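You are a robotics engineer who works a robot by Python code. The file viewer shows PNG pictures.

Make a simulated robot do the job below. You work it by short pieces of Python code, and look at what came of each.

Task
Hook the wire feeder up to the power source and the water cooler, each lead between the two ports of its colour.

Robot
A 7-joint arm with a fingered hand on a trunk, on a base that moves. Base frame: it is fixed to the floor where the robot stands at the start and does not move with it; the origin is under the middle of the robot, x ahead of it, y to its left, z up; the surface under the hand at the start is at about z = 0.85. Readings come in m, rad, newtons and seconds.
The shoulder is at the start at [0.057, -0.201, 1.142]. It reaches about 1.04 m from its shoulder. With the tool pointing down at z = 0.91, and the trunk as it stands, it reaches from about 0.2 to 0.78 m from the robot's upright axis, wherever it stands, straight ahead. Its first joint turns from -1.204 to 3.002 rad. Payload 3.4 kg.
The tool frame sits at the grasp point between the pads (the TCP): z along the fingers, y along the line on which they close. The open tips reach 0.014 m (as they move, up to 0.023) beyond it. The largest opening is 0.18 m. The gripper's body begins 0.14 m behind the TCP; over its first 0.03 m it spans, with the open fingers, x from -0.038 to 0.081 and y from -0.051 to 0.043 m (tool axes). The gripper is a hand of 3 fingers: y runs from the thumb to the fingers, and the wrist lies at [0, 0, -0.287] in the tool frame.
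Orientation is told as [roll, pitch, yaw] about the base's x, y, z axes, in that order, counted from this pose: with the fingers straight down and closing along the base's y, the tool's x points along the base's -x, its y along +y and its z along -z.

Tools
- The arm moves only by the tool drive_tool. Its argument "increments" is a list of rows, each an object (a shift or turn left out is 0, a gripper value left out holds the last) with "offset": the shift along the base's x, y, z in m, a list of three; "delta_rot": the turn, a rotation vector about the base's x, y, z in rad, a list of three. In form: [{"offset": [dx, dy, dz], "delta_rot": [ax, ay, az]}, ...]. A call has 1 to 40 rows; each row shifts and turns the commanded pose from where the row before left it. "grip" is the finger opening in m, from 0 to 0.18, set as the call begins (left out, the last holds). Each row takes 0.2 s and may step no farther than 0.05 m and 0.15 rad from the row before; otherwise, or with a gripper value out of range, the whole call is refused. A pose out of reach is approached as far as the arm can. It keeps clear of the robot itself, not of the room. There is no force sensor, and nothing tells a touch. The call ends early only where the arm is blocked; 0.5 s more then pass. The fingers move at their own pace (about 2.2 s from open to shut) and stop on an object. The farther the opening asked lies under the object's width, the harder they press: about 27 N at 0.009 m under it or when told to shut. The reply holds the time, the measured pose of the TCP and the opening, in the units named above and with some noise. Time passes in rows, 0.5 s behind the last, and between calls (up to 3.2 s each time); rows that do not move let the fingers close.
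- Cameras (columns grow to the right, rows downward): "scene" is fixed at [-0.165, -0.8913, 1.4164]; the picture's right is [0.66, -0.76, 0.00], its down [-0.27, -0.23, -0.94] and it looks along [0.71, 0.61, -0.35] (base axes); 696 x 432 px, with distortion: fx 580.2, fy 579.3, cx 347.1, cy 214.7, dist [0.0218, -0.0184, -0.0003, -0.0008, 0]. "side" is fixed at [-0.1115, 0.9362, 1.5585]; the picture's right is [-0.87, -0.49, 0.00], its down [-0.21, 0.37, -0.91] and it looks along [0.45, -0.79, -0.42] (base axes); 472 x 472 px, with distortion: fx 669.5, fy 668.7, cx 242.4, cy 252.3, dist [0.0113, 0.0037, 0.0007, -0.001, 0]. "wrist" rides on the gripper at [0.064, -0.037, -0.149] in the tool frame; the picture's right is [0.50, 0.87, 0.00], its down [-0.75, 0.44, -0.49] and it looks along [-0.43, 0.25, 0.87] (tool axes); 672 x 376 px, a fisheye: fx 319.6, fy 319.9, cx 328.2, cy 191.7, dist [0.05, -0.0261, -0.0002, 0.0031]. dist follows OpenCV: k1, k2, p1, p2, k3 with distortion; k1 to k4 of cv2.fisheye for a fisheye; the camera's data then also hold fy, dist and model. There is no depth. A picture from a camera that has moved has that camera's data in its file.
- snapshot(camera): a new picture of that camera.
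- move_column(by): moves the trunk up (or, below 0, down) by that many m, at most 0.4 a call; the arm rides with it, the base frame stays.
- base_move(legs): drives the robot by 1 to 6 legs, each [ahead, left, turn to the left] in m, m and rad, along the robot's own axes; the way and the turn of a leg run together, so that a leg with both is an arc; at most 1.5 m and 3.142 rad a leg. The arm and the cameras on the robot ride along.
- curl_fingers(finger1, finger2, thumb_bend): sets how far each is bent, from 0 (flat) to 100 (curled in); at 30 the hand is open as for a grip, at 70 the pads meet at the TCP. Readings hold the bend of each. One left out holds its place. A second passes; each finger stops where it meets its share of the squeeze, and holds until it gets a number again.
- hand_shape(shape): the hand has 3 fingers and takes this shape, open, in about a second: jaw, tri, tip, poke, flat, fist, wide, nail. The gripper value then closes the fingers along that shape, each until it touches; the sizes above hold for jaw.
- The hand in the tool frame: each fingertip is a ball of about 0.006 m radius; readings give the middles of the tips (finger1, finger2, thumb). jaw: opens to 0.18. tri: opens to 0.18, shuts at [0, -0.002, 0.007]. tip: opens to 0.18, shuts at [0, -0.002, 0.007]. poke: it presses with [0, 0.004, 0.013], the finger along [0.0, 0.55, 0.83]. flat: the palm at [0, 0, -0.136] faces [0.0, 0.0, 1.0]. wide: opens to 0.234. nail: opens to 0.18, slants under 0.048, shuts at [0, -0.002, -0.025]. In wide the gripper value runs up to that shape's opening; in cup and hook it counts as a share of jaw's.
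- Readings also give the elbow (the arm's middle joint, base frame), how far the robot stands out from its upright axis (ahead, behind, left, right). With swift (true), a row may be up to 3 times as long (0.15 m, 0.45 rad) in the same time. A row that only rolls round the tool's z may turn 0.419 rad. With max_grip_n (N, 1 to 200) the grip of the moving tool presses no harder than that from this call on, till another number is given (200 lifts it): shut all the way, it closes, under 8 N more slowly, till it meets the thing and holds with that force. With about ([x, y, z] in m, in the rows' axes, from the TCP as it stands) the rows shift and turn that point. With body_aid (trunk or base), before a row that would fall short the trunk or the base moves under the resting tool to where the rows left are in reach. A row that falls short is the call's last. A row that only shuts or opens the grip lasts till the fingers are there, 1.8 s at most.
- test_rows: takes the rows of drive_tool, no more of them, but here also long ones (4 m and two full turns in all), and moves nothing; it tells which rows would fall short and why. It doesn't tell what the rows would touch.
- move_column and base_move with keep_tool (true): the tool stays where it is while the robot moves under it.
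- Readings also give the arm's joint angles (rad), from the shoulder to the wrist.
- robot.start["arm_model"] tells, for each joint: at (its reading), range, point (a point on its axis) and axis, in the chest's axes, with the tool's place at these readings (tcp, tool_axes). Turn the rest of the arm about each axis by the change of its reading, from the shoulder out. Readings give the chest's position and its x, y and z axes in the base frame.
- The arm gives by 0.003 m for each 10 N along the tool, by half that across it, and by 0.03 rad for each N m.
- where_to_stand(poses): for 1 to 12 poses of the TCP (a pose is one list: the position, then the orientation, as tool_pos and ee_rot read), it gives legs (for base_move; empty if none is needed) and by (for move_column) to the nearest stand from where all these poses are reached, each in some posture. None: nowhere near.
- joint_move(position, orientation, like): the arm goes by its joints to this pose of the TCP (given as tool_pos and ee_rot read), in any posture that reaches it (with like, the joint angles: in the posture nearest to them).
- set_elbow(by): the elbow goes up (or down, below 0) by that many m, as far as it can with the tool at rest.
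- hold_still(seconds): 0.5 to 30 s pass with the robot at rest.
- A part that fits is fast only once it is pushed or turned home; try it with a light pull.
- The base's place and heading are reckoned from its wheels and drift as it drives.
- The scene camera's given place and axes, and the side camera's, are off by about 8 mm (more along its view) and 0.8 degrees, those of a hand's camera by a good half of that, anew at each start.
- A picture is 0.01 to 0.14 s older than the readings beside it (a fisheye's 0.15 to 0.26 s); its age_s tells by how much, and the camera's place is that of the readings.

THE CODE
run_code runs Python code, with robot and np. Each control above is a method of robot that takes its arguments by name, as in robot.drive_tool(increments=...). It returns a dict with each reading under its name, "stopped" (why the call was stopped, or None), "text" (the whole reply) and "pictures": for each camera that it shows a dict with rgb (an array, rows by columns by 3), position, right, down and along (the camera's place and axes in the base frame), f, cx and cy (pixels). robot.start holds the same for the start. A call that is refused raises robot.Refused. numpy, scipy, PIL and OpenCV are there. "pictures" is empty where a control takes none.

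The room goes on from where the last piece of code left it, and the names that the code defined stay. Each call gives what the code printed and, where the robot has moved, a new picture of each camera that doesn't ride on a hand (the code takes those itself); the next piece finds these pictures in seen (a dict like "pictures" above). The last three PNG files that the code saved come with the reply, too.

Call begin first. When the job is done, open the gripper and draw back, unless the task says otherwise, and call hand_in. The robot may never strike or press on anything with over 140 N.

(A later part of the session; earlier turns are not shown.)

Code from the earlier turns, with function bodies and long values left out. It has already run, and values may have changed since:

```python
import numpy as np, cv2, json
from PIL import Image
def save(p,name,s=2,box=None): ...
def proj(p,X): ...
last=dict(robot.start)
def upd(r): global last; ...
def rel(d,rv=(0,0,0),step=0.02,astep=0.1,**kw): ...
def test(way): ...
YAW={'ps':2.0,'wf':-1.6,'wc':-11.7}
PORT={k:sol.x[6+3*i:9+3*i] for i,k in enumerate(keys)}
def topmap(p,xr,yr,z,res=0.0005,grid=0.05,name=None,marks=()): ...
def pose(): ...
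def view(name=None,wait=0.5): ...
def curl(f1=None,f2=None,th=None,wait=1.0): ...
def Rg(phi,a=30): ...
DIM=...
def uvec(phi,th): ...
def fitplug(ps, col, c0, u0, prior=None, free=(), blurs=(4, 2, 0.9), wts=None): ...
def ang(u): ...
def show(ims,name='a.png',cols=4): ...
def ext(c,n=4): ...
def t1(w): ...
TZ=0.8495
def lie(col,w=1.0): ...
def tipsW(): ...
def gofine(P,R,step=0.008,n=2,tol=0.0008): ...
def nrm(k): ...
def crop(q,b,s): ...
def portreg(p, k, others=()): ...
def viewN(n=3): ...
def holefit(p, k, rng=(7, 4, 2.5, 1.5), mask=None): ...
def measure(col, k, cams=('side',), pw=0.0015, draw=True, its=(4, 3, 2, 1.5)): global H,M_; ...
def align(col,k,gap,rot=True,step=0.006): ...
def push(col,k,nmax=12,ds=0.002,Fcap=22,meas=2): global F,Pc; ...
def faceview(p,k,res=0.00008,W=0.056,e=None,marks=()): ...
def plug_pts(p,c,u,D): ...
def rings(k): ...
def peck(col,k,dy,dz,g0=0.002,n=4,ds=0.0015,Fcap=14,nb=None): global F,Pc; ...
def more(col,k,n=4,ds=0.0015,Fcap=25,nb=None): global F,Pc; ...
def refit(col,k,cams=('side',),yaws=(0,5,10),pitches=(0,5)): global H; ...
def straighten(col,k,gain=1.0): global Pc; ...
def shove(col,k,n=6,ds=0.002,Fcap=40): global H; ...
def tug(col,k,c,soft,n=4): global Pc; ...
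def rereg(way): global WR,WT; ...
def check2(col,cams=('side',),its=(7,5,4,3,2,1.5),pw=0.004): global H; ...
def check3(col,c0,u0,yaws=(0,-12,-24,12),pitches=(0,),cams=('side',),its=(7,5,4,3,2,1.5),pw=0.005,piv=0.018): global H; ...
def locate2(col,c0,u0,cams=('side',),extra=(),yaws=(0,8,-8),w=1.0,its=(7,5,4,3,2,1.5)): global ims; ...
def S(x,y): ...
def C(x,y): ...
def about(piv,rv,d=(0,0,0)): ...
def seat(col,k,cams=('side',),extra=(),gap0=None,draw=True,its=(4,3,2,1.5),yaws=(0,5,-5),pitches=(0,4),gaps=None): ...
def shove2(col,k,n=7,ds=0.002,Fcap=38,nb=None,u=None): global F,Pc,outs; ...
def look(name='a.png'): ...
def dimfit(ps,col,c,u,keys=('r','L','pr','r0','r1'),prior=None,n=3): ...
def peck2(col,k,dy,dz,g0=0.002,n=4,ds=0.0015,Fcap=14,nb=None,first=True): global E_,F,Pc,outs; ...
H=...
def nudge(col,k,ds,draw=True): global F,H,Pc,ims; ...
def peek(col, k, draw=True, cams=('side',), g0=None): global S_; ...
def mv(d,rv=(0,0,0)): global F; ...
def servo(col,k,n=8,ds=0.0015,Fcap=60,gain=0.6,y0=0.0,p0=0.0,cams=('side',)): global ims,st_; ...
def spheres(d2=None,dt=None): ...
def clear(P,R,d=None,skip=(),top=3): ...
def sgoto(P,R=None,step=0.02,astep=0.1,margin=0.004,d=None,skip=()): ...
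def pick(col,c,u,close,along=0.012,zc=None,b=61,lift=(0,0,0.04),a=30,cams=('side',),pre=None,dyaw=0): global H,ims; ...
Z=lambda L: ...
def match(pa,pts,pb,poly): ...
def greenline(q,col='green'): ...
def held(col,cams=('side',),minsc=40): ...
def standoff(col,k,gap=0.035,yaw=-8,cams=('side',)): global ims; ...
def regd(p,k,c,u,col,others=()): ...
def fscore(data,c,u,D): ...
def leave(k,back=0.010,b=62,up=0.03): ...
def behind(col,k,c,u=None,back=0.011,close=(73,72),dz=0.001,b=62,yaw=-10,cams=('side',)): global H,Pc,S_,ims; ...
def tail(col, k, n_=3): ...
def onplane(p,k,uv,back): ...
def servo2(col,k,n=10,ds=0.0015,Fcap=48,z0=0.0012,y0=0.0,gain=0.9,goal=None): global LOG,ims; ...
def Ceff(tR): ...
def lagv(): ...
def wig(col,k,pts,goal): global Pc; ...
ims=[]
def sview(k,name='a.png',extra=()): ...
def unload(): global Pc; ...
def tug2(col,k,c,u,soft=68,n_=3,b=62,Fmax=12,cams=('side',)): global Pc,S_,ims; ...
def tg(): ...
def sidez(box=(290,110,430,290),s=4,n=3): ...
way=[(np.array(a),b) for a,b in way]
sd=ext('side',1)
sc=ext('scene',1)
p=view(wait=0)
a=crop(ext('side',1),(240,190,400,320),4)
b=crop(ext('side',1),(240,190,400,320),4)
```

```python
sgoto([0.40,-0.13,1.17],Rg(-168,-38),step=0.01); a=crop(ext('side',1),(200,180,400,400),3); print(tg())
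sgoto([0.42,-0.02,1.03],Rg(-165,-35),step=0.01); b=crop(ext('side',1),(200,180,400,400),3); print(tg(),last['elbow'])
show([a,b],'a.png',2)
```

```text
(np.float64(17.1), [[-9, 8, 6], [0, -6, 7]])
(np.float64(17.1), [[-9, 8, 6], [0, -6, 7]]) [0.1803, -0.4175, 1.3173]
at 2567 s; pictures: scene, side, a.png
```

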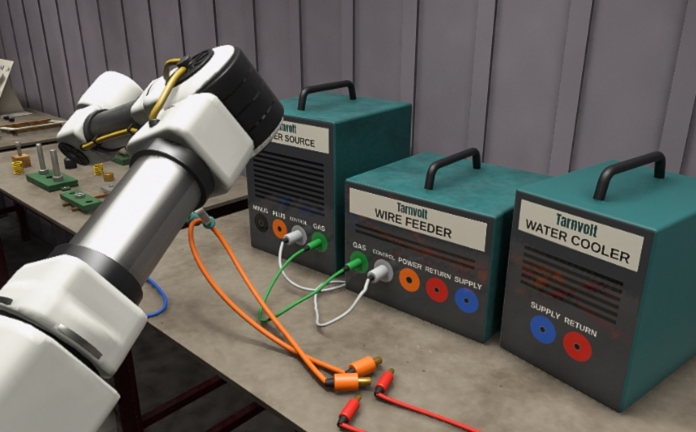

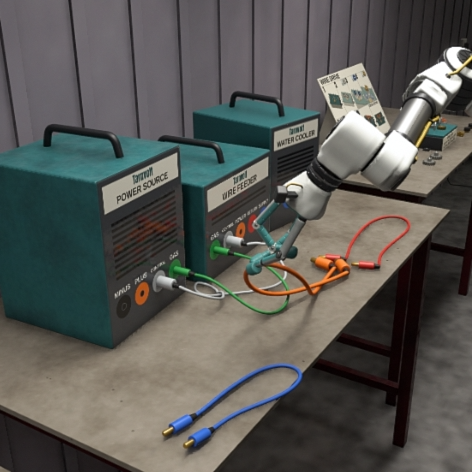

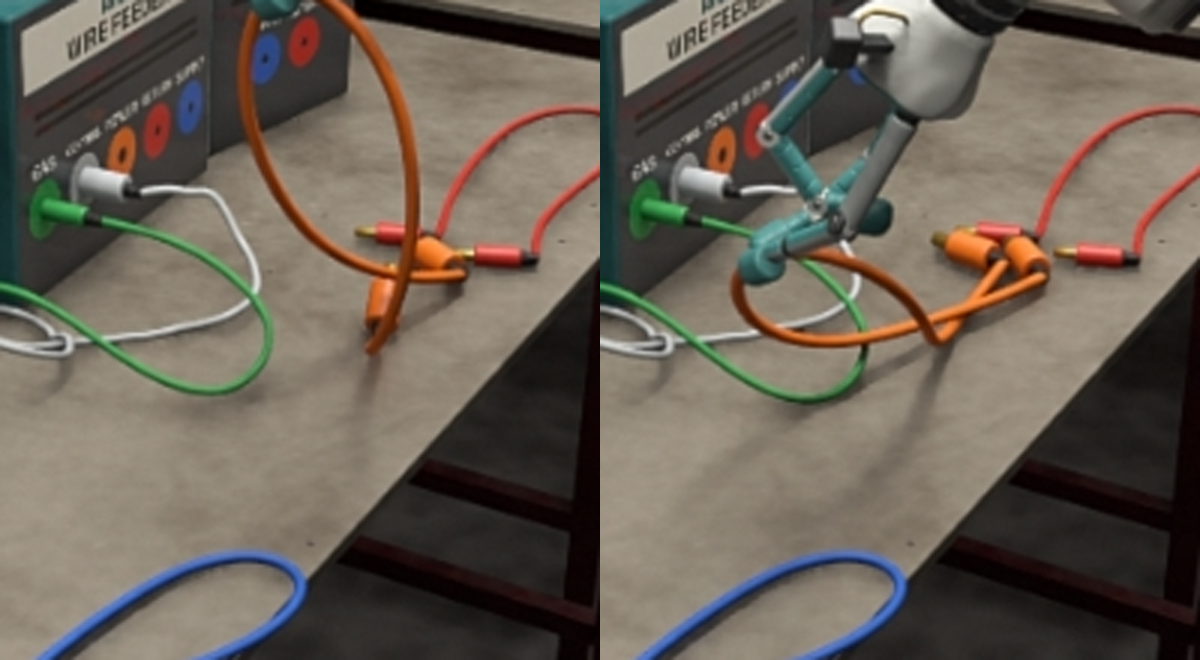

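```python
w=[(np.array([0.44,0.04,0.93]),Rg(-160,-30)),(np.array([0.45,0.06,0.872]),Rg(-155,-27))]
print(t1(w))
sgoto(*w[0],step=0.008); sgoto(*w[1],step=0.006); print(tg(),tipsW().round(3))
a=crop(ext('side',1),(200,200,400,400),3)
curl(None,66,67,wait=0.5); curl(None,61,61,wait=0.5); rel([0,0,0.06],step=0.01)
b=crop(ext('side',1),(200,200,400,400),3); show([a,b],'a.png',2)
```

```text
would fall short: row 2 (row 2: joint 2 at its end (1 is at the shoulder); short by 0.015 m and 0.017 rad; the last pose is in reach with the trunk moved by -0.1 m; with body_aid the robot looks for a place from which the rows are in reach)
Traceback (most recent call last):
  File "code304", line 3, in <module>
    sgoto(*w[0],step=0.008); sgoto(*w[1],step=0.006); print(tg(),tipsW().round(3))
                             ~~~~~^^^^^^^^^^^^^^^^^^
  File "code245", line 25, in sgoto
    return goto(P,R,step=step,astep=astep)
  File "code18", line 13, in goto
    if not t.startswith('every'): raise Short(t)
                                  ^^^^^^^^^^^^^^
Short: would fall short: row 1 (row 1: joint 2 at its end (1 is at the shoulder); short by 0.015 m and 0.035 rad; the last pose is in reach with the trunk moved by -0.1 m; with body_aid the robot looks for a place from which the rows are in reach)
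fingertips at the last pose, as now bent (base frame): [[0.386, 0.028, 0.914], [0.455, 0.047, 0.864], [0.447, 0.063, 0.863]]
at 2572 s; pictures: scene, side
```

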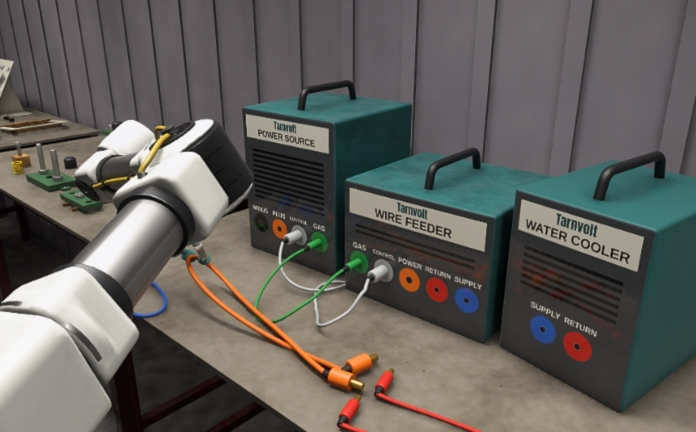

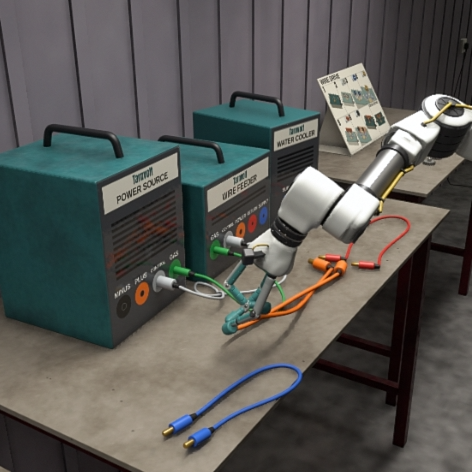

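```python
r=robot.move_column(by=-0.06,keep_tool=True); upd(r); print(r['stopped'],tg(),pose()[0],last['elbow'])
w=(np.array([0.445,0.052,0.872]),Rg(-158,-28)); print(t1([w]))
sgoto(*w,step=0.006); print(tg(),tipsW().round(3))
a=crop(ext('side',1),(200,200,400,400),3)
curl(None,66,67,wait=0.5); curl(None,61,61,wait=0.5); rel([0,0,0.06],step=0.01)
b=crop(ext('side',1),(200,200,400,400),3); show([a,b],'a.png',2)
```

```text
None (np.float64(17.5), [[-9, 8, 6], [0, -7, 7]]) [0.4375 0.0407 0.9326] [0.2039, -0.3682, 1.2101]
every row is in reach
(np.float64(19.2), [[-8, 10, 5], [0, -8, 8]]) [[0.379 0.024 0.912]
 [0.451 0.04  0.866]
 [0.444 0.057 0.863]]
at 2582 s; pictures: scene, side, a.png
```

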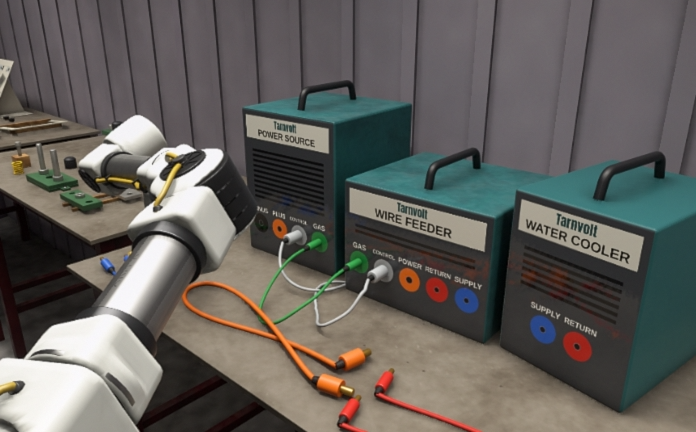

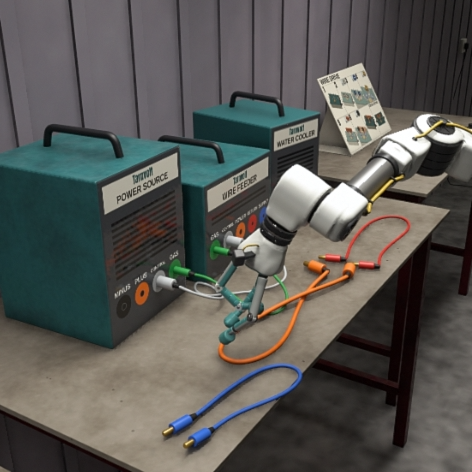

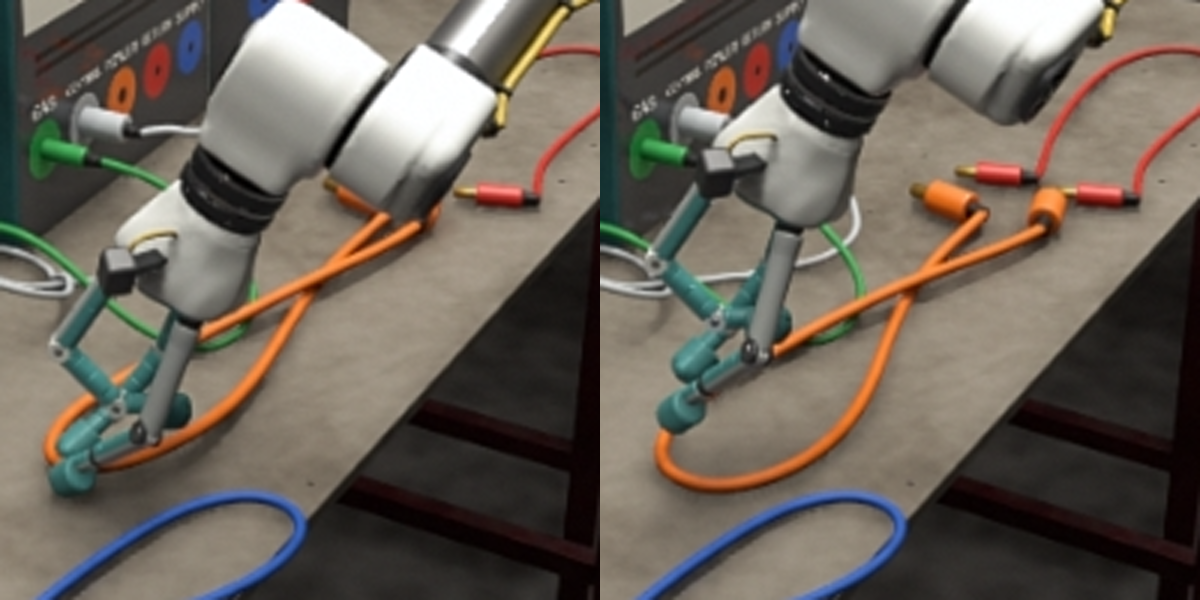

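```python
sgoto([0.42,-0.05,1.05],Rg(-160,-25),step=0.02)
r=robot.move_column(by=0.06,keep_tool=True); upd(r)
w=[(np.array([0.40,-0.25,1.06]),Rg(-120,0)),(np.array([0.40,-0.36,1.04]),Rg(-60,15)),(np.array([0.42,-0.44,0.98]),Rg(0,30))]
print(t1(w))
for a in w: sgoto(*a,step=0.025)
print(last['joint angles'],last['elbow'],last['trunk travel left (down, up)'])
p=viewN(2); save(p,'b.png',1.5); topmap(p,z=0.86,xr=(0.28,0.52),yr=(-0.58,-0.28),res=0.0003,grid=0.02,name='a.png')
for k in ('wf_pow','wf_ret','wf_sup','wc_sup','wc_ret'):
    print(k,t1([(PORT[k]-nrm(k)*0.12,Rg(YAW[k[:2]]-18,30)),(PORT[k]-nrm(k)*0.04,Rg(YAW[k[:2]]-18,30)),(PORT[k]-nrm(k)*0.04,Rg(YAW[k[:2]]-5,33))]))
```

```text
every row is in reach
goto err [0.003 0.001 0.001] 0.005 None
[1.957, 0.789, -1.768, 2.248, 1.192, -1.41, -0.565] [0.1355, -0.7789, 1.2325] [-0.253, 0.289]
wf_pow every row is in reach
wf_ret every row is in reach
wf_sup every row is in reach
wc_sup every row is in reach
wc_ret every row is in reach
at 2596 s; pictures: scene, side, b.png, a.png
```

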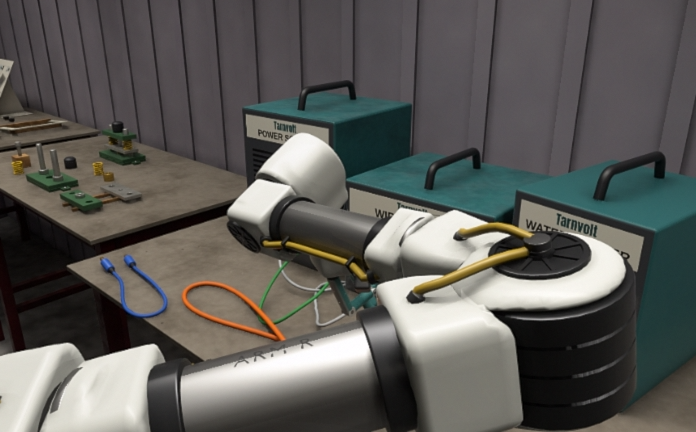

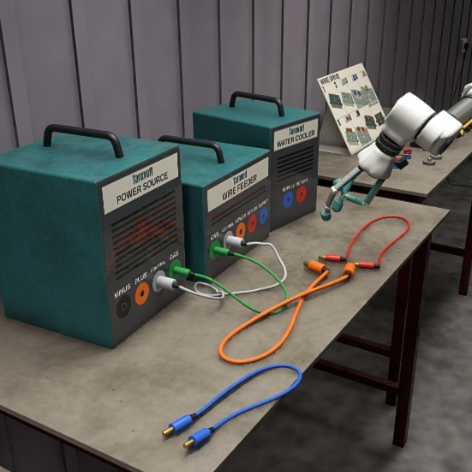

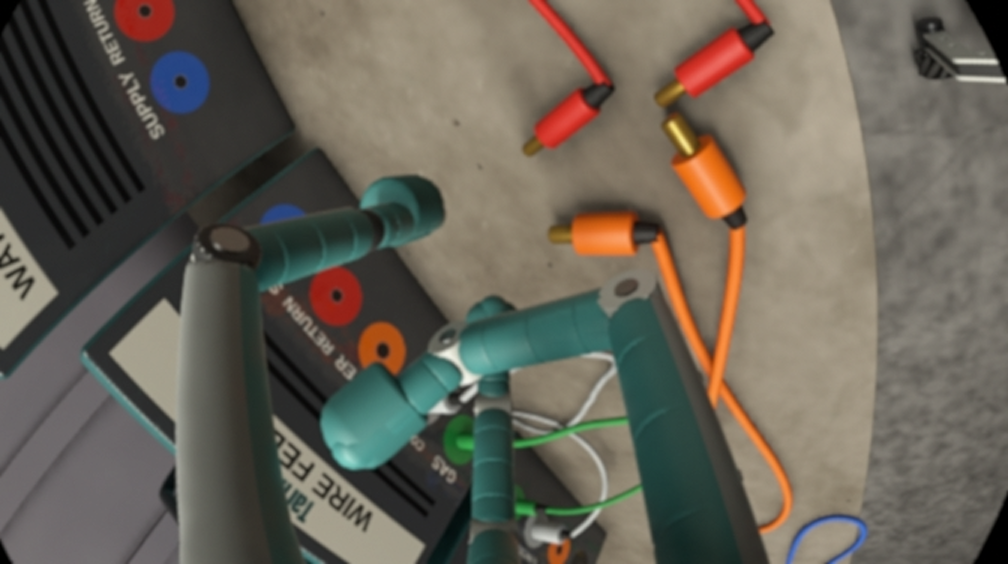

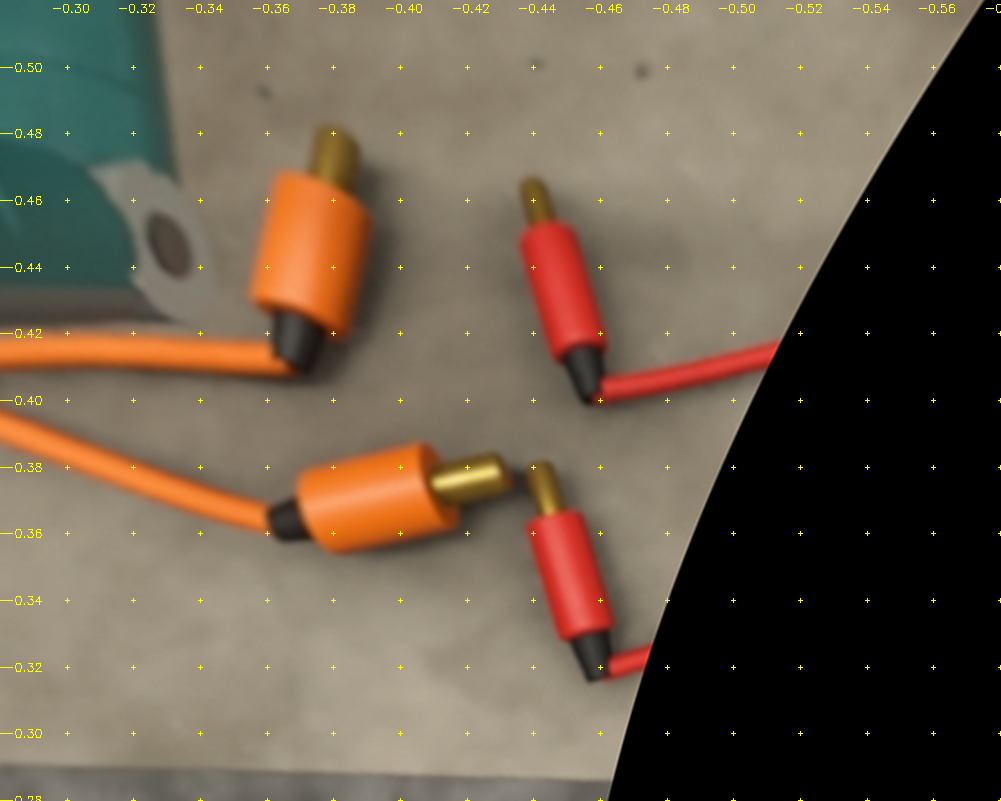

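```python
vs=[p]
for P,R in (((0.43,-0.43,0.93),Rg(-35,30)),((0.43,-0.41,0.93),Rg(35,30))):
    sgoto(P,R,step=0.015); vs.append(viewN(3))
sgoto((0.43,-0.43,0.915),Rg(0,30),step=0.015); vs.append(viewN(3))
print(DIM)
cR,uR,_=fitplug(vs[1:],'red',np.array([0.416,-0.454,TZ+0.009]),uvec(np.radians(16),0),prior=lie('red',2))
cR,uR=dimfit(vs[1:],'red',cR,uR,keys=('r','L','pr','pL','r0','r1'),prior=lie('red',0.3))
import shutil; shutil.copy('a.png','b.png')
cO,uO,_=fitplug(vs[1:],'orange',np.array([0.425,-0.371,TZ+0.013]),uvec(np.radians(-12),0),prior=lie('orange',2))
cO,uO=dimfit(vs[1:],'orange',cO,uO,keys=('r','L','pr','pL','r0','r1'),prior=lie('orange',0.3))
Image.open('b.png').save('b.png')
```

```text
{'green': {'r': 0.0076, 'L': 0.03654, 'pr': 0.00249, 'pL': 0.0155, 'r0': 0.00571, 'r1': 0.00328}, 'red': {'r': 0.009, 'L': 0.037, 'pr': 0.0039, 'pL': 0.018}, 'blue': {'r': 0.009, 'L': 0.037, 'pr': 0.0039, 'pL': 0.018}, 'grey': {'r': 0.0117, 'L': 0.0365, 'pr': 0.0072, 'pL': 0.0115}, 'orange': {'r': 0.013, 'L': 0.037, 'pr': 0.0052, 'pL': 0.02}}
code159:5: RuntimeWarning: invalid value encountered in arccos
  o=p['position']-c; tc=o@u; w=o-tc*u; d=np.linalg.norm(w); w=w/d; v=np.cross(u,w); al=np.arccos(min(r/d,1)); P=[];Q=[]
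red {'r': 0.00852, 'L': 0.0371, 'pr': 2.53184, 'pL': 7.10184, 'r0': 0.00612, 'r1': 0.00343} [ 0.4131 -0.4531  0.8592] [16.   0.3] 113
orange {'r': 0.01248, 'L': 0.03622, 'pr': 0.00497, 'pL': 0.14868, 'r0': 0.00673, 'r1': 0.0036} [ 0.4227 -0.3697  0.8622] [-14.3   2.3] 0
at 2605 s; pictures: scene, side, a.png, b.png
```

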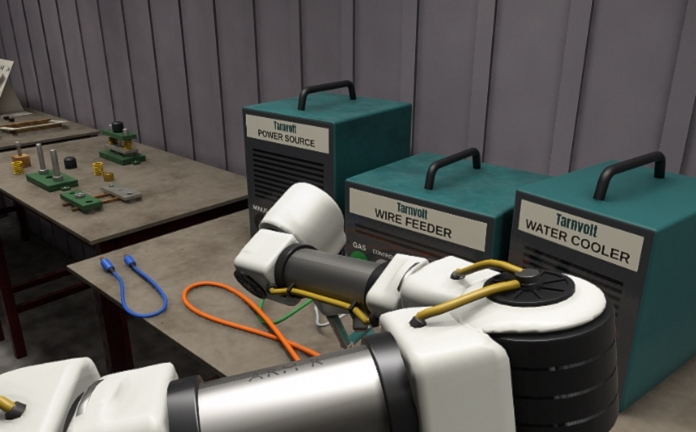

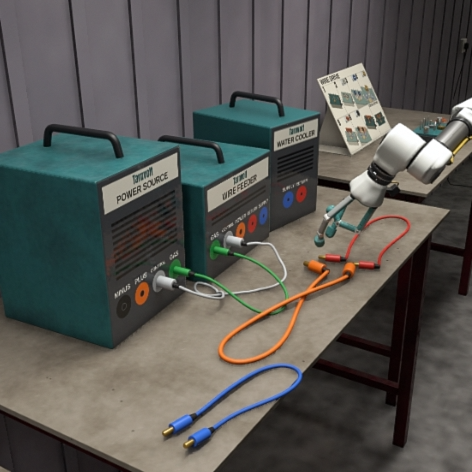

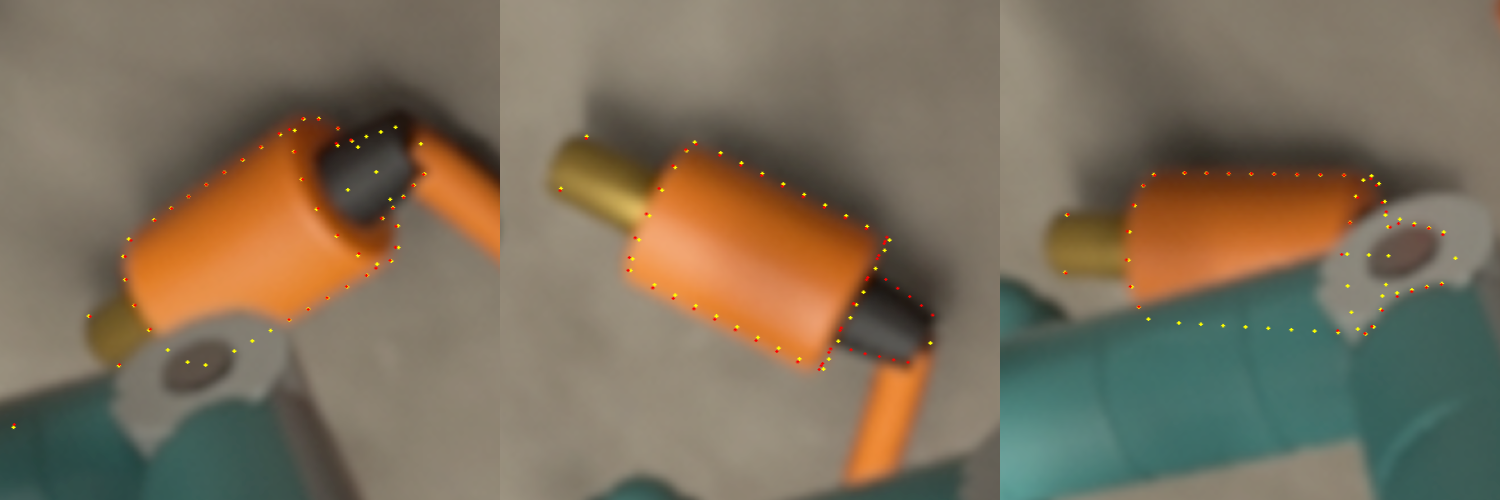

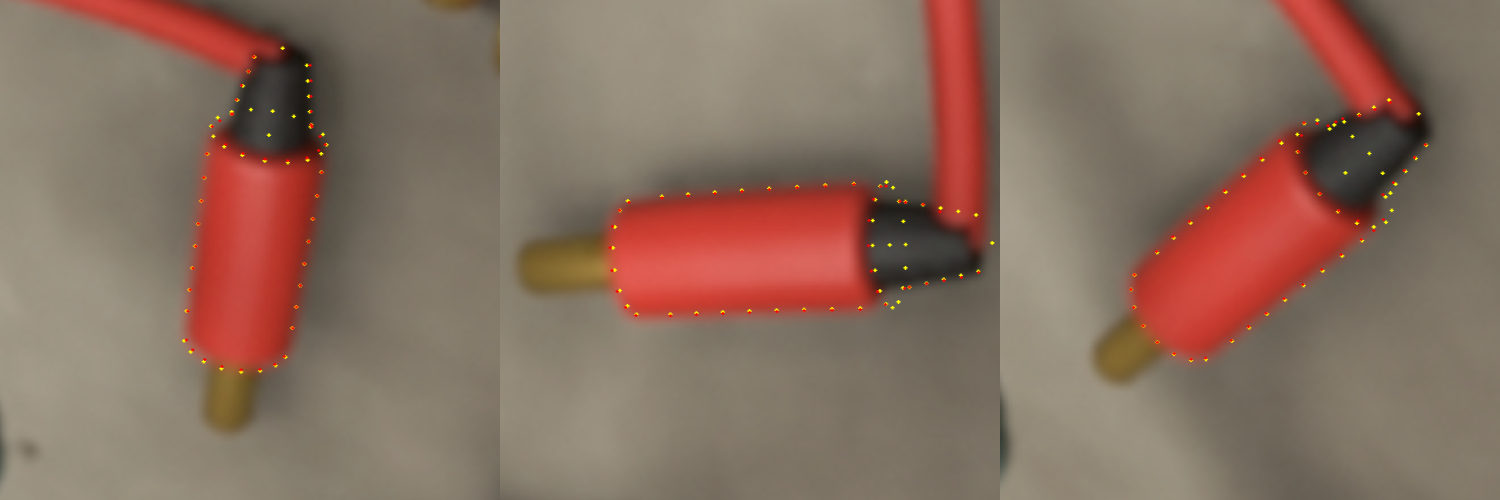

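```python
DIM['red'].update(pr=0.0039,pL=0.017); DIM['orange'].update(pr=0.005,pL=0.018,r0=0.0068,r1=0.0053)
cR,uR=dimfit(vs[1:],'red',cR,uR,prior=lie('red',0.3)); A=np.array(Image.open('a.png'))
cO,uO=dimfit(vs[:3],'orange',cO,uO,prior=lie('orange',0.3)); B=np.array(Image.open('a.png'))
show([A,B],'a.png',1)
from scipy.ndimage import map_coordinates
for nm,c,u,p in (('red',cR,uR,vs[2]),('orange',cO,uO,vs[2]),('red',cR,uR,vs[3]),('orange',cO,uO,vs[3])):
    t=np.arange(0.030,0.062,0.001); uv=proj(p,c+t[:,None]*u); v=np.stack([map_coordinates(p['rgb'][...,i].astype(float),[uv[:,1],uv[:,0]],order=1) for i in range(3)],1)
    print(nm,[(int(round(a*1e3)),int(b[0]-b[2])) for a,b in zip(t,v)][12:])
```

```text
red {'r': 0.00842, 'L': 0.03713, 'pr': 0.00383, 'pL': 0.017, 'r0': 0.00618, 'r1': 0.00343} [ 0.4132 -0.4531  0.8592] [16.2  0.3] 132
orange {'r': 0.01234, 'L': 0.03612, 'pr': 0.00494, 'pL': 0.018, 'r0': 0.00702, 'r1': 0.00498} [ 0.4246 -0.3692  0.8588] [-15.4   7.3] 118
red [(42, 128), (43, 103), (44, 89), (45, 85), (46, 84), (47, 84), (48, 82), (49, 80), (50, 79), (51, 78), (52, 76), (53, 74), (54, 73), (55, 70), (56, 60), (57, 45), (58, 33), (59, 27), (60, 25), (61, 24)]
orange [(42, 92), (43, 92), (44, 91), (45, 90), (46, 88), (47, 87), (48, 86), (49, 85), (50, 84), (51, 83), (52, 82), (53, 79), (54, 72), (55, 59), (56, 44), (57, 33), (58, 30), (59, 29), (60, 29), (61, 29)]
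red [(42, 144), (43, 134), (44, 117), (45, 98), (46, 85), (47, 78), (48, 77), (49, 77), (50, 77), (51, 77), (52, 77), (53, 77), (54, 75), (55, 71), (56, 62), (57, 51), (58, 40), (59, 33), (60, 30), (61, 29)]
orange [(42, 97), (43, 85), (44, 80), (45, 79), (46, 81), (47, 82), (48, 83), (49, 83), (50, 82), (51, 82), (52, 82), (53, 80), (54, 75), (55, 65), (56, 51), (57, 39), (58, 31), (59, 28), (60, 28), (61, 28)]
at 2605 s; pictures: a.png
```

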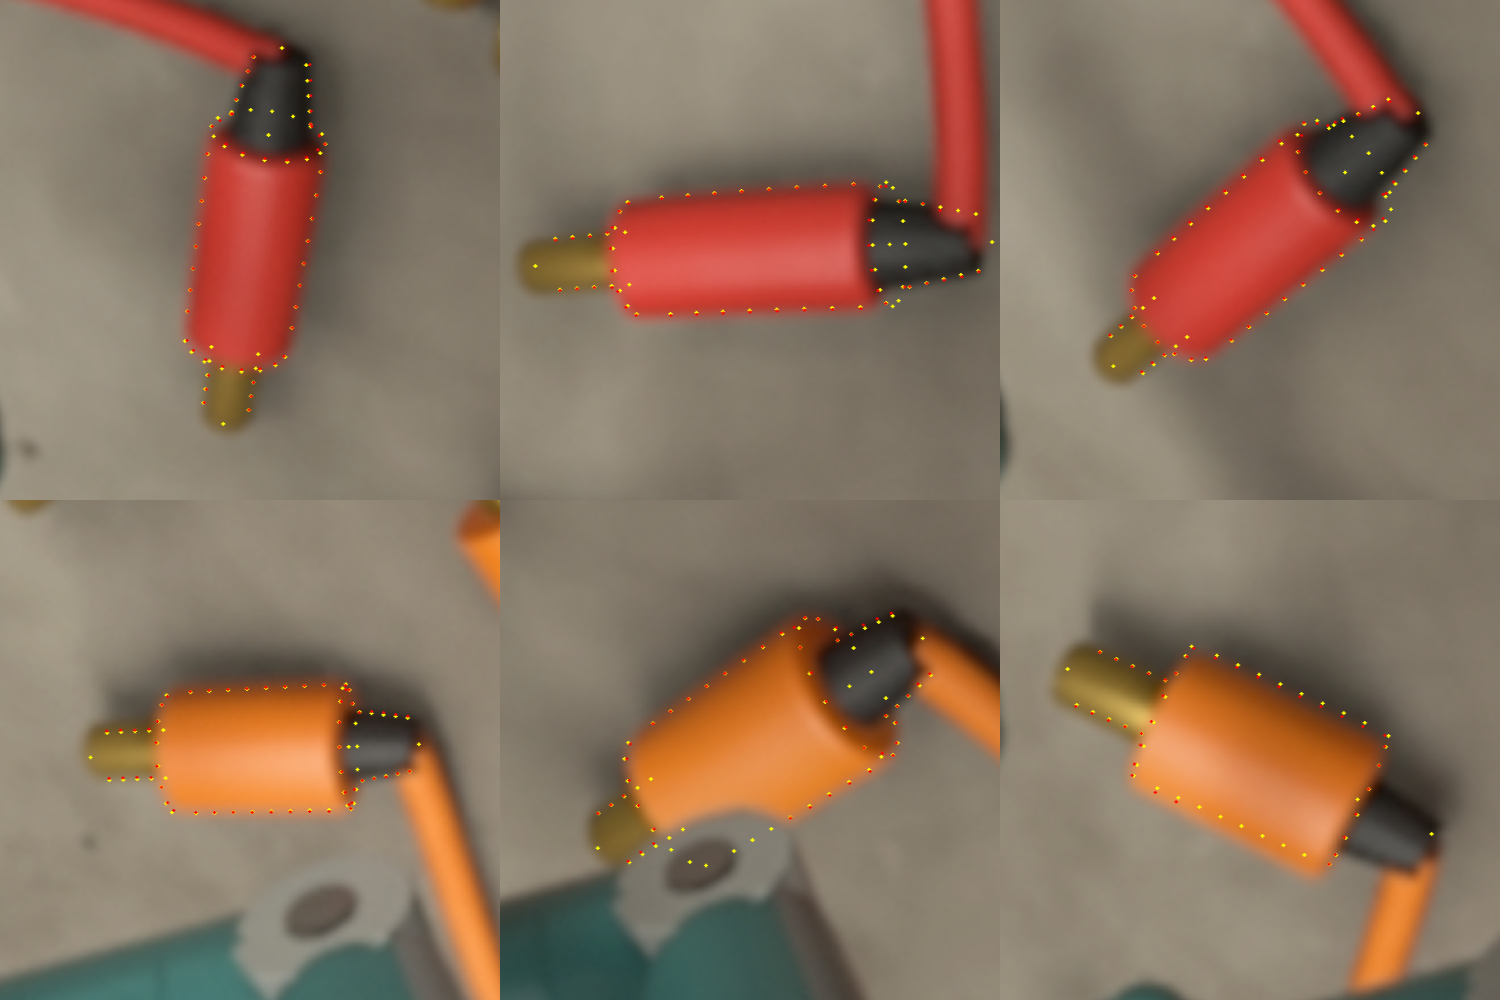

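```python
DIM['red'].update(r=0.0085,L=0.0370,pr=0.0038,pL=0.018); DIM['blue']=dict(DIM['red'])
DIM['orange'].update(r=0.0125,L=0.0363,pr=0.005,pL=0.018,r0=0.007,r1=0.005)
col='red'; k='wc_ret'; n=nrm(k); D=DIM[col]
p,c,u=pick(col,cR,uR,(73,72),along=0.012,pre=(66,66),b=60,dyaw=-8,lift=(0,0,0.045)); print(c,ang(u),H,tg())
```

```text
near fit [1.3 0.8 0. ] [16.3  0.3]
tips [[0.4267, -0.4248, 0.8625], [0.4337, -0.474, 0.8626]]
closed [[-11.0, 10.0, 8.0], [0.0, -13.0, 9.0]] [100.0, 67.0, 69.0]
mask fit [ 0.4115 -0.4524  0.9008] [23.2  1.3]
0 0 77 [ 0.4123 -0.451   0.8981] [22.1  3.2]
0 6 73 [ 0.4117 -0.4515  0.8988] [22.2  3.1]
0 -6 80 [ 0.4122 -0.4513  0.899 ] [22.5  1.8]
score 80 c [ 0.4122 -0.4513  0.899 ] ang [22.5  1.8] hand [5.  2.7 6.1] [-0.863 -0.216  0.456] tips [[-11.0, 10.0, 8.0], [0.0, -13.0, 9.0]] [100.0, 67.0, 69.0]
along 0.0107
[ 0.4122 -0.4513  0.899 ] [22.5  1.8] (array([0.005 , 0.0027, 0.0061]), array([-0.8634, -0.2161,  0.4559])) (np.float64(25.7), [[-11, 10, 8], [0, -13, 9]])
at 2619 s; pictures: scene, side, a.png, b.png
```

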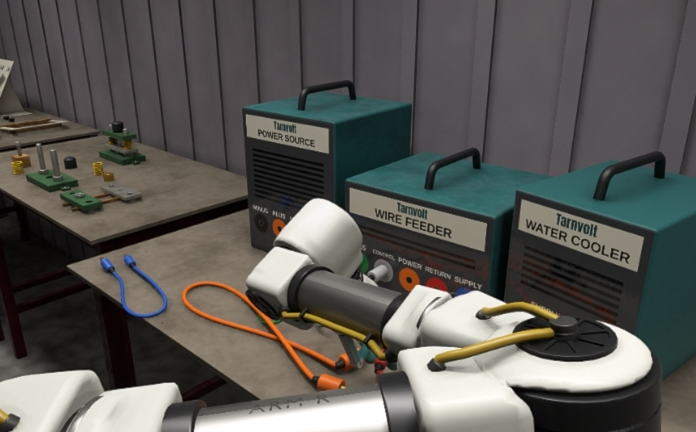

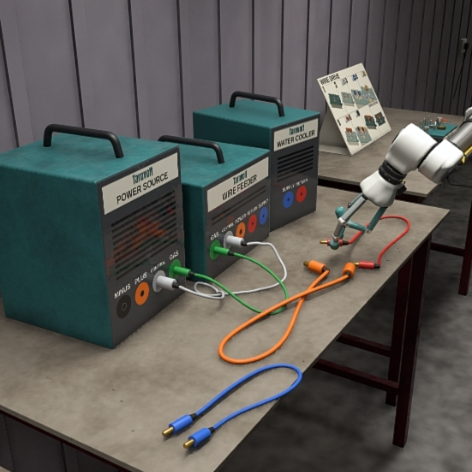

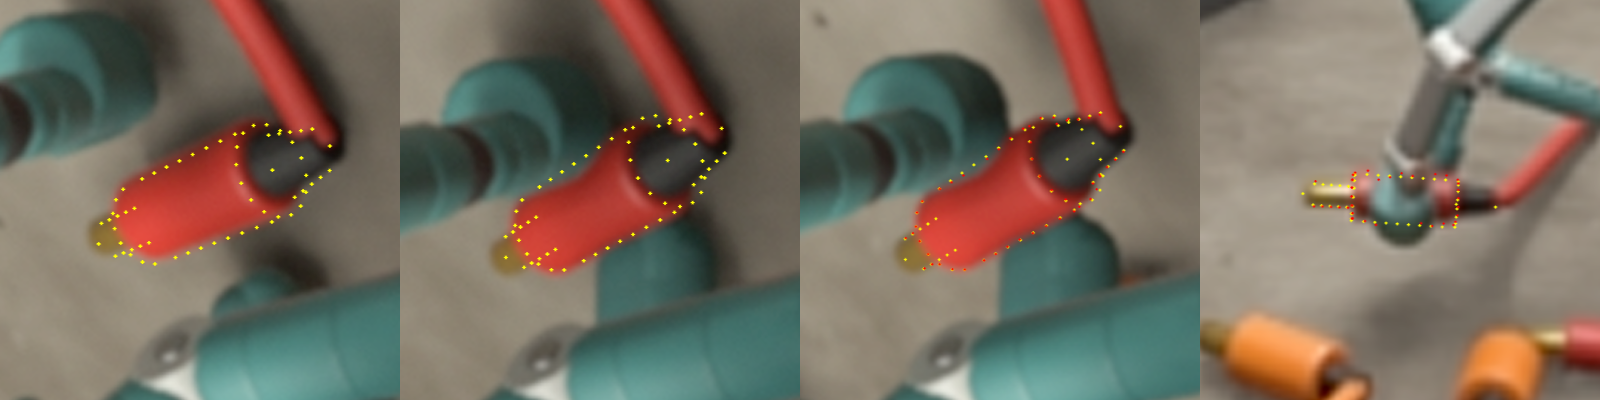

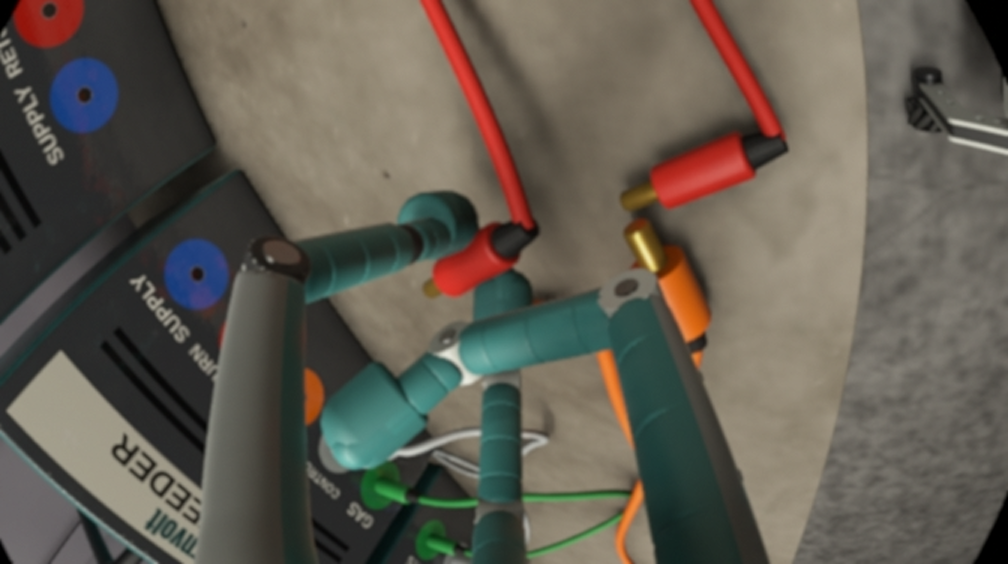

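```python
box=(290,170,440,290)
sgoto([0.515,-0.50,0.925],Rg(-12,30),step=0.01); a=crop(ext('side',2),box,5); print(tg())
sgoto([0.525,-0.58,0.925],Rg(-20,30),step=0.01); b=crop(ext('side',2),box,5); print(tg(),last['elbow'])
p=view(); show([a,b],'a.png',2); save(p,'b.png',1.5)
```

```text
(np.float64(25.7), [[-11, 10, 8], [0, -13, 9]])
(np.float64(25.7), [[-11, 10, 8], [0, -13, 9]]) [0.1312, -0.7935, 1.1953]
at 2625 s; pictures: scene, side, a.png, b.png
```

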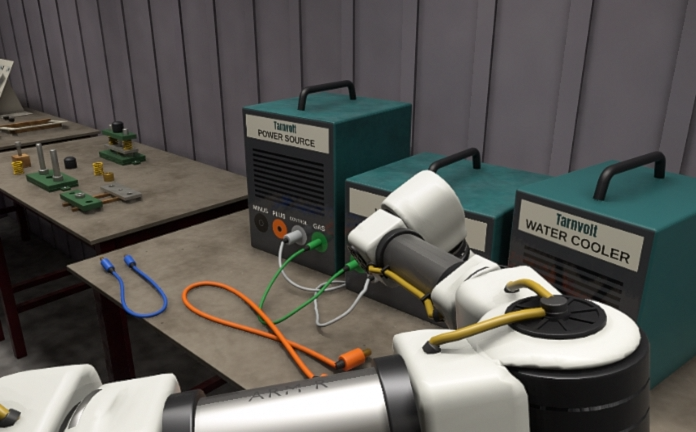

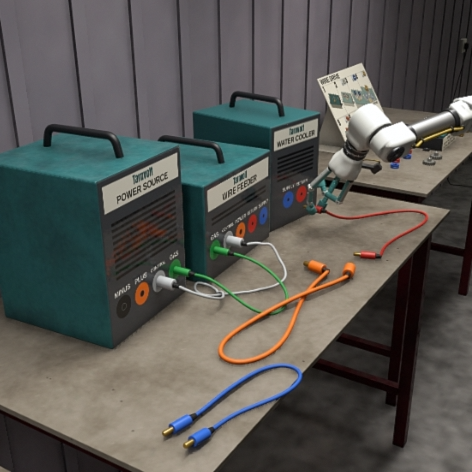

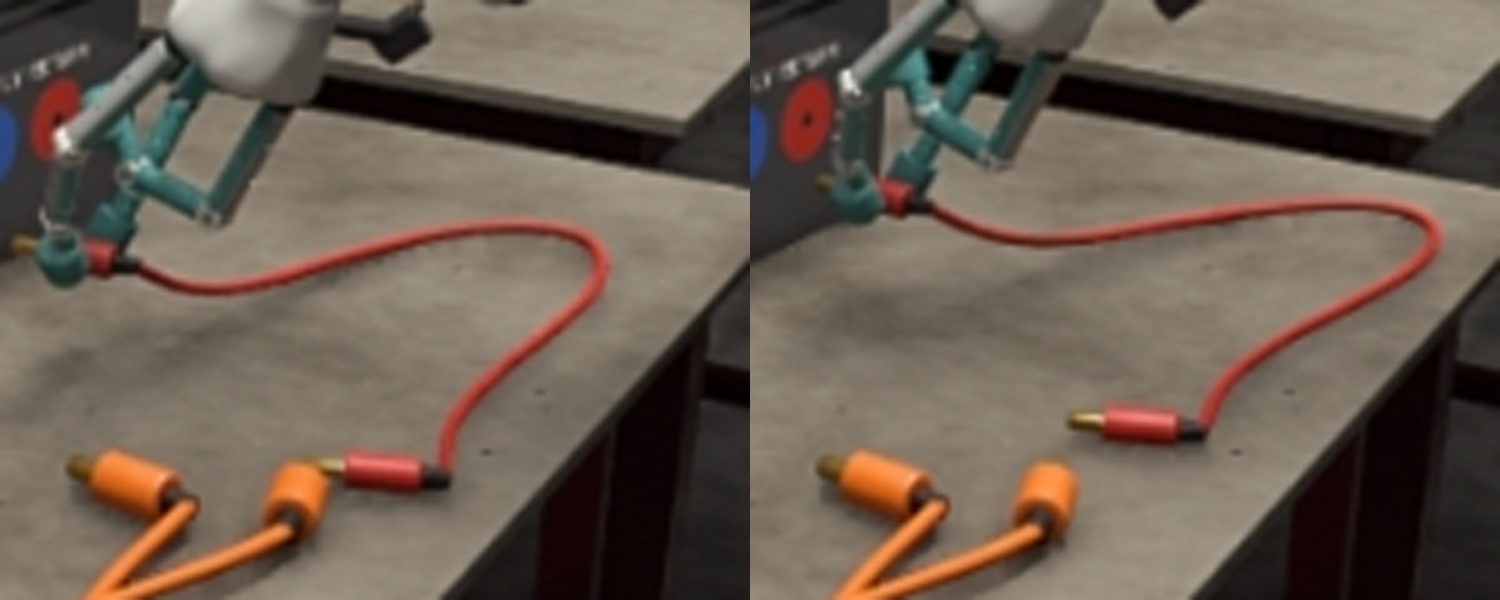

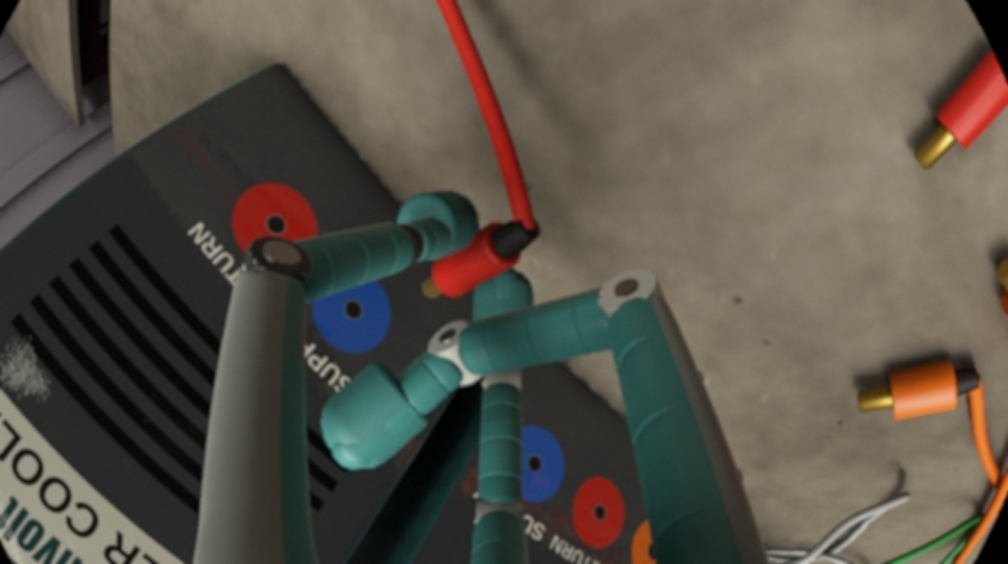

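```python
standoff(col,k); align(col,k,0.015); measure(col,k); align(col,k,0.006); measure(col,k); show(ims[-6:],'a.png',2); print(tg(),last['elbow'],last['joint angles'])
save(ext('side',2),'b.png',5,(290,170,450,290))
```

```text
mask fit [ 0.5287 -0.5791  0.9153] [-6.   3.4]
0 0 66 [ 0.5286 -0.5784  0.9138] [-7.4  6. ]
0 6 66 [ 0.5291 -0.5782  0.9131] [-7.7  6.9]
0 -6 74 [ 0.5229 -0.5798  0.9201] [-5.9  1.3]
score 74 c [ 0.5229 -0.5798  0.9201] ang [-5.9  1.3] hand [5.7 2.1 4.1] [-0.86  -0.21   0.464] tips [[-11.0, 10.0, 8.0], [0.0, -13.0, 9.0]] [100.0, 67.0, 69.0]
tilt 28.7 [(0.0057, 'f2k', 'wc'), (0.0088, 'f2c', 'wc'), (0.0103, 'f2m', 'wc')]
gap 35.7 dy -1.5 dz 0.6 yaw -0.4 pitch 1.1 | hand [6.9 2.2 3. ] off [0.7 0.1 1.2] [([-1.0, 1.5], 41), ([-0.3, 0.2], 2)]
gap 14.9 dy 1.3 dz 0.1 yaw 0.7 pitch -0.5 | hand [7.9 1.6 1.1] off [ 0.  -1.1  0. ] [([-1.2, -1.0], 36), ([-0.3, 0.2], 2)]
gap 7.8 dy -1.3 dz 0.9 yaw -0.2 pitch -0.3 | hand [8.1 1.5 0.7] off [0.2 0.1 0.3] [([-0.1, 0.5], 25), ([-0.5, 0.2], 2)]
(np.float64(25.7), [[-11, 10, 8], [0, -13, 9]]) [0.1271, -0.7969, 1.1893] [1.861, 0.846, -1.794, 1.691, 1.182, -1.353, -0.723]
at 2632 s; pictures: scene, side, a.png, b.png
```

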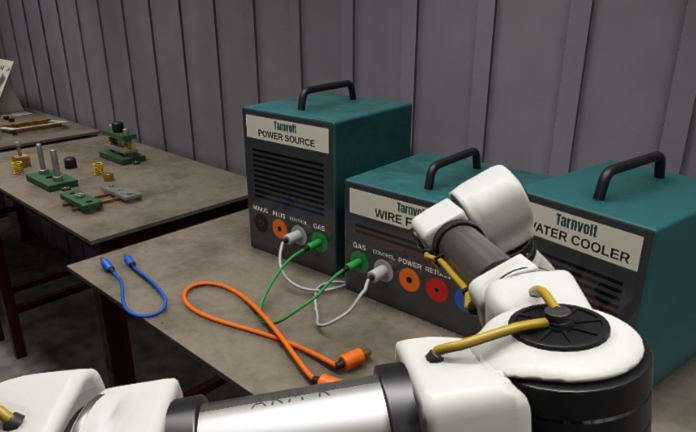

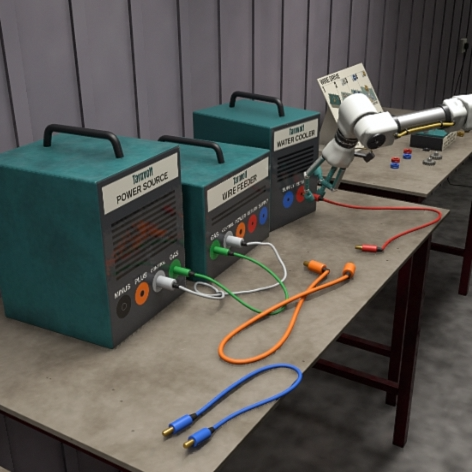

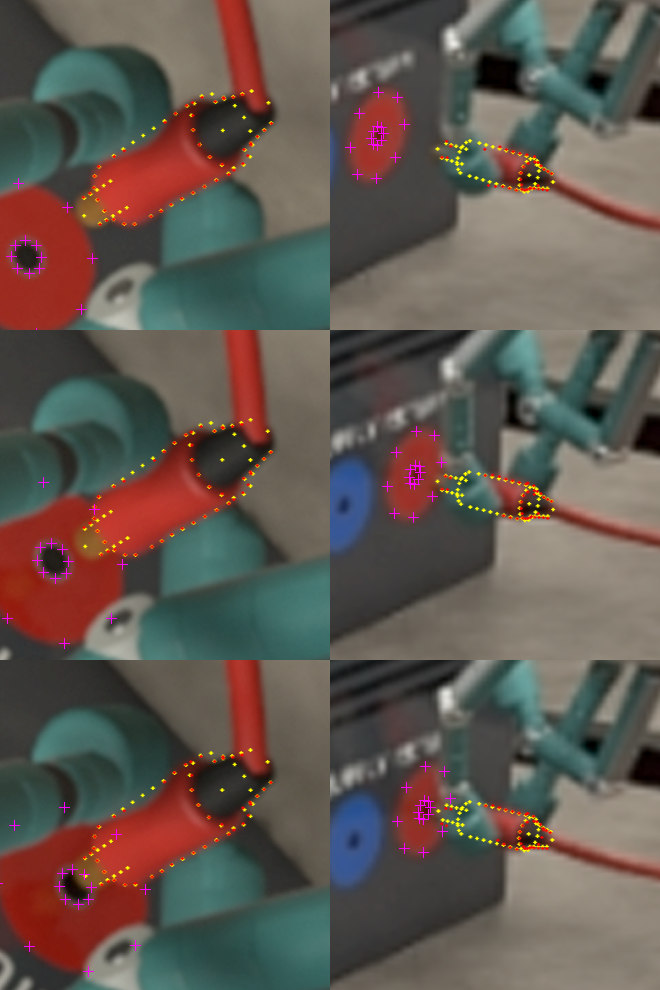

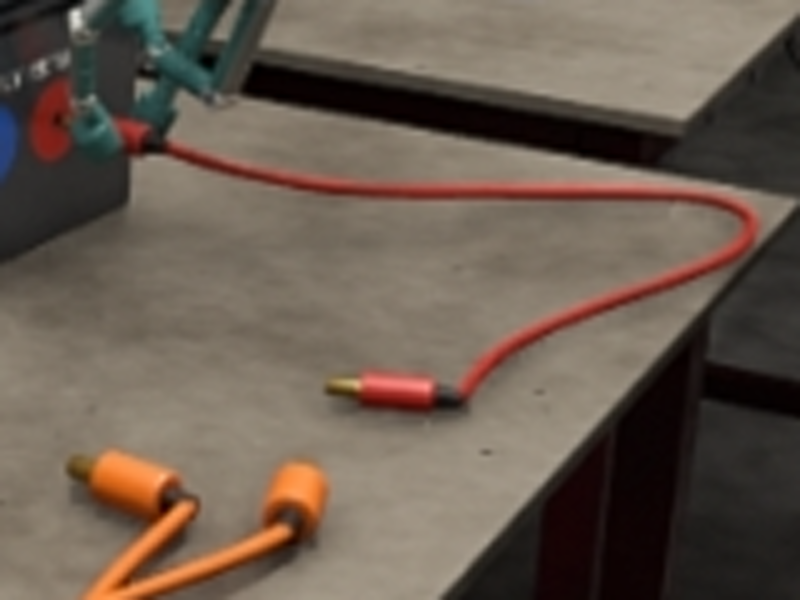

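```python
measure(col,k)
peck2(col,k,0,0.0008,g0=0.005,n=7,Fcap=14)
```

```text
gap 7.9 dy -1.2 dz 1.0 yaw -0.1 pitch -0.2 | hand [8.2 1.5 0.6] off [0.2 0.1 0.3] [([-0.2, 0.5], 26), ([-0.5, 0.2], 2)]
cmd 0.0 moved -0.1 F [1. 0. 0.] [[-11, 10, 8], [0, -13, 9]] ([1.7, 0.9], 23)
cmd 1.5 moved 2.3 F [ 3. 22.  7.] [[-11, 10, 8], [0, -13, 9]] ([-0.2, -2.6], 21)
cmd 3.0 moved 3.9 F [-1. 17.  0.] [[-11, 10, 8], [0, -13, 9]] ([-0.1, -0.0], 17)
cmd 4.5 moved 5.3 F [-3. 11. -3.] [[-11, 10, 8], [0, -13, 9]] ([0.1, 0.9], 14)
cmd 6.0 moved 6.5 F [-4.  3. -5.] [[-11, 10, 8], [0, -13, 9]] ([0.8, 1.8], -17)
cmd 7.5 moved 8.1 F [-4.  8. -7.] [[-11, 10, 8], [0, -13, 9]] ([0.5, 1.3], -19)
cmd 9.0 moved 8.8 F [ 4. 11.  1.] [[-9, 11, 7], [0, -13, 9]] ([0.8, -0.4], -19)
cmd 10.5 moved 9.0 F [10. 10. -4.] [[-9, 11, 7], [0, -13, 9]] ([1.0, 0.7], -19)
at 2642 s; pictures: scene, side, a.png
```

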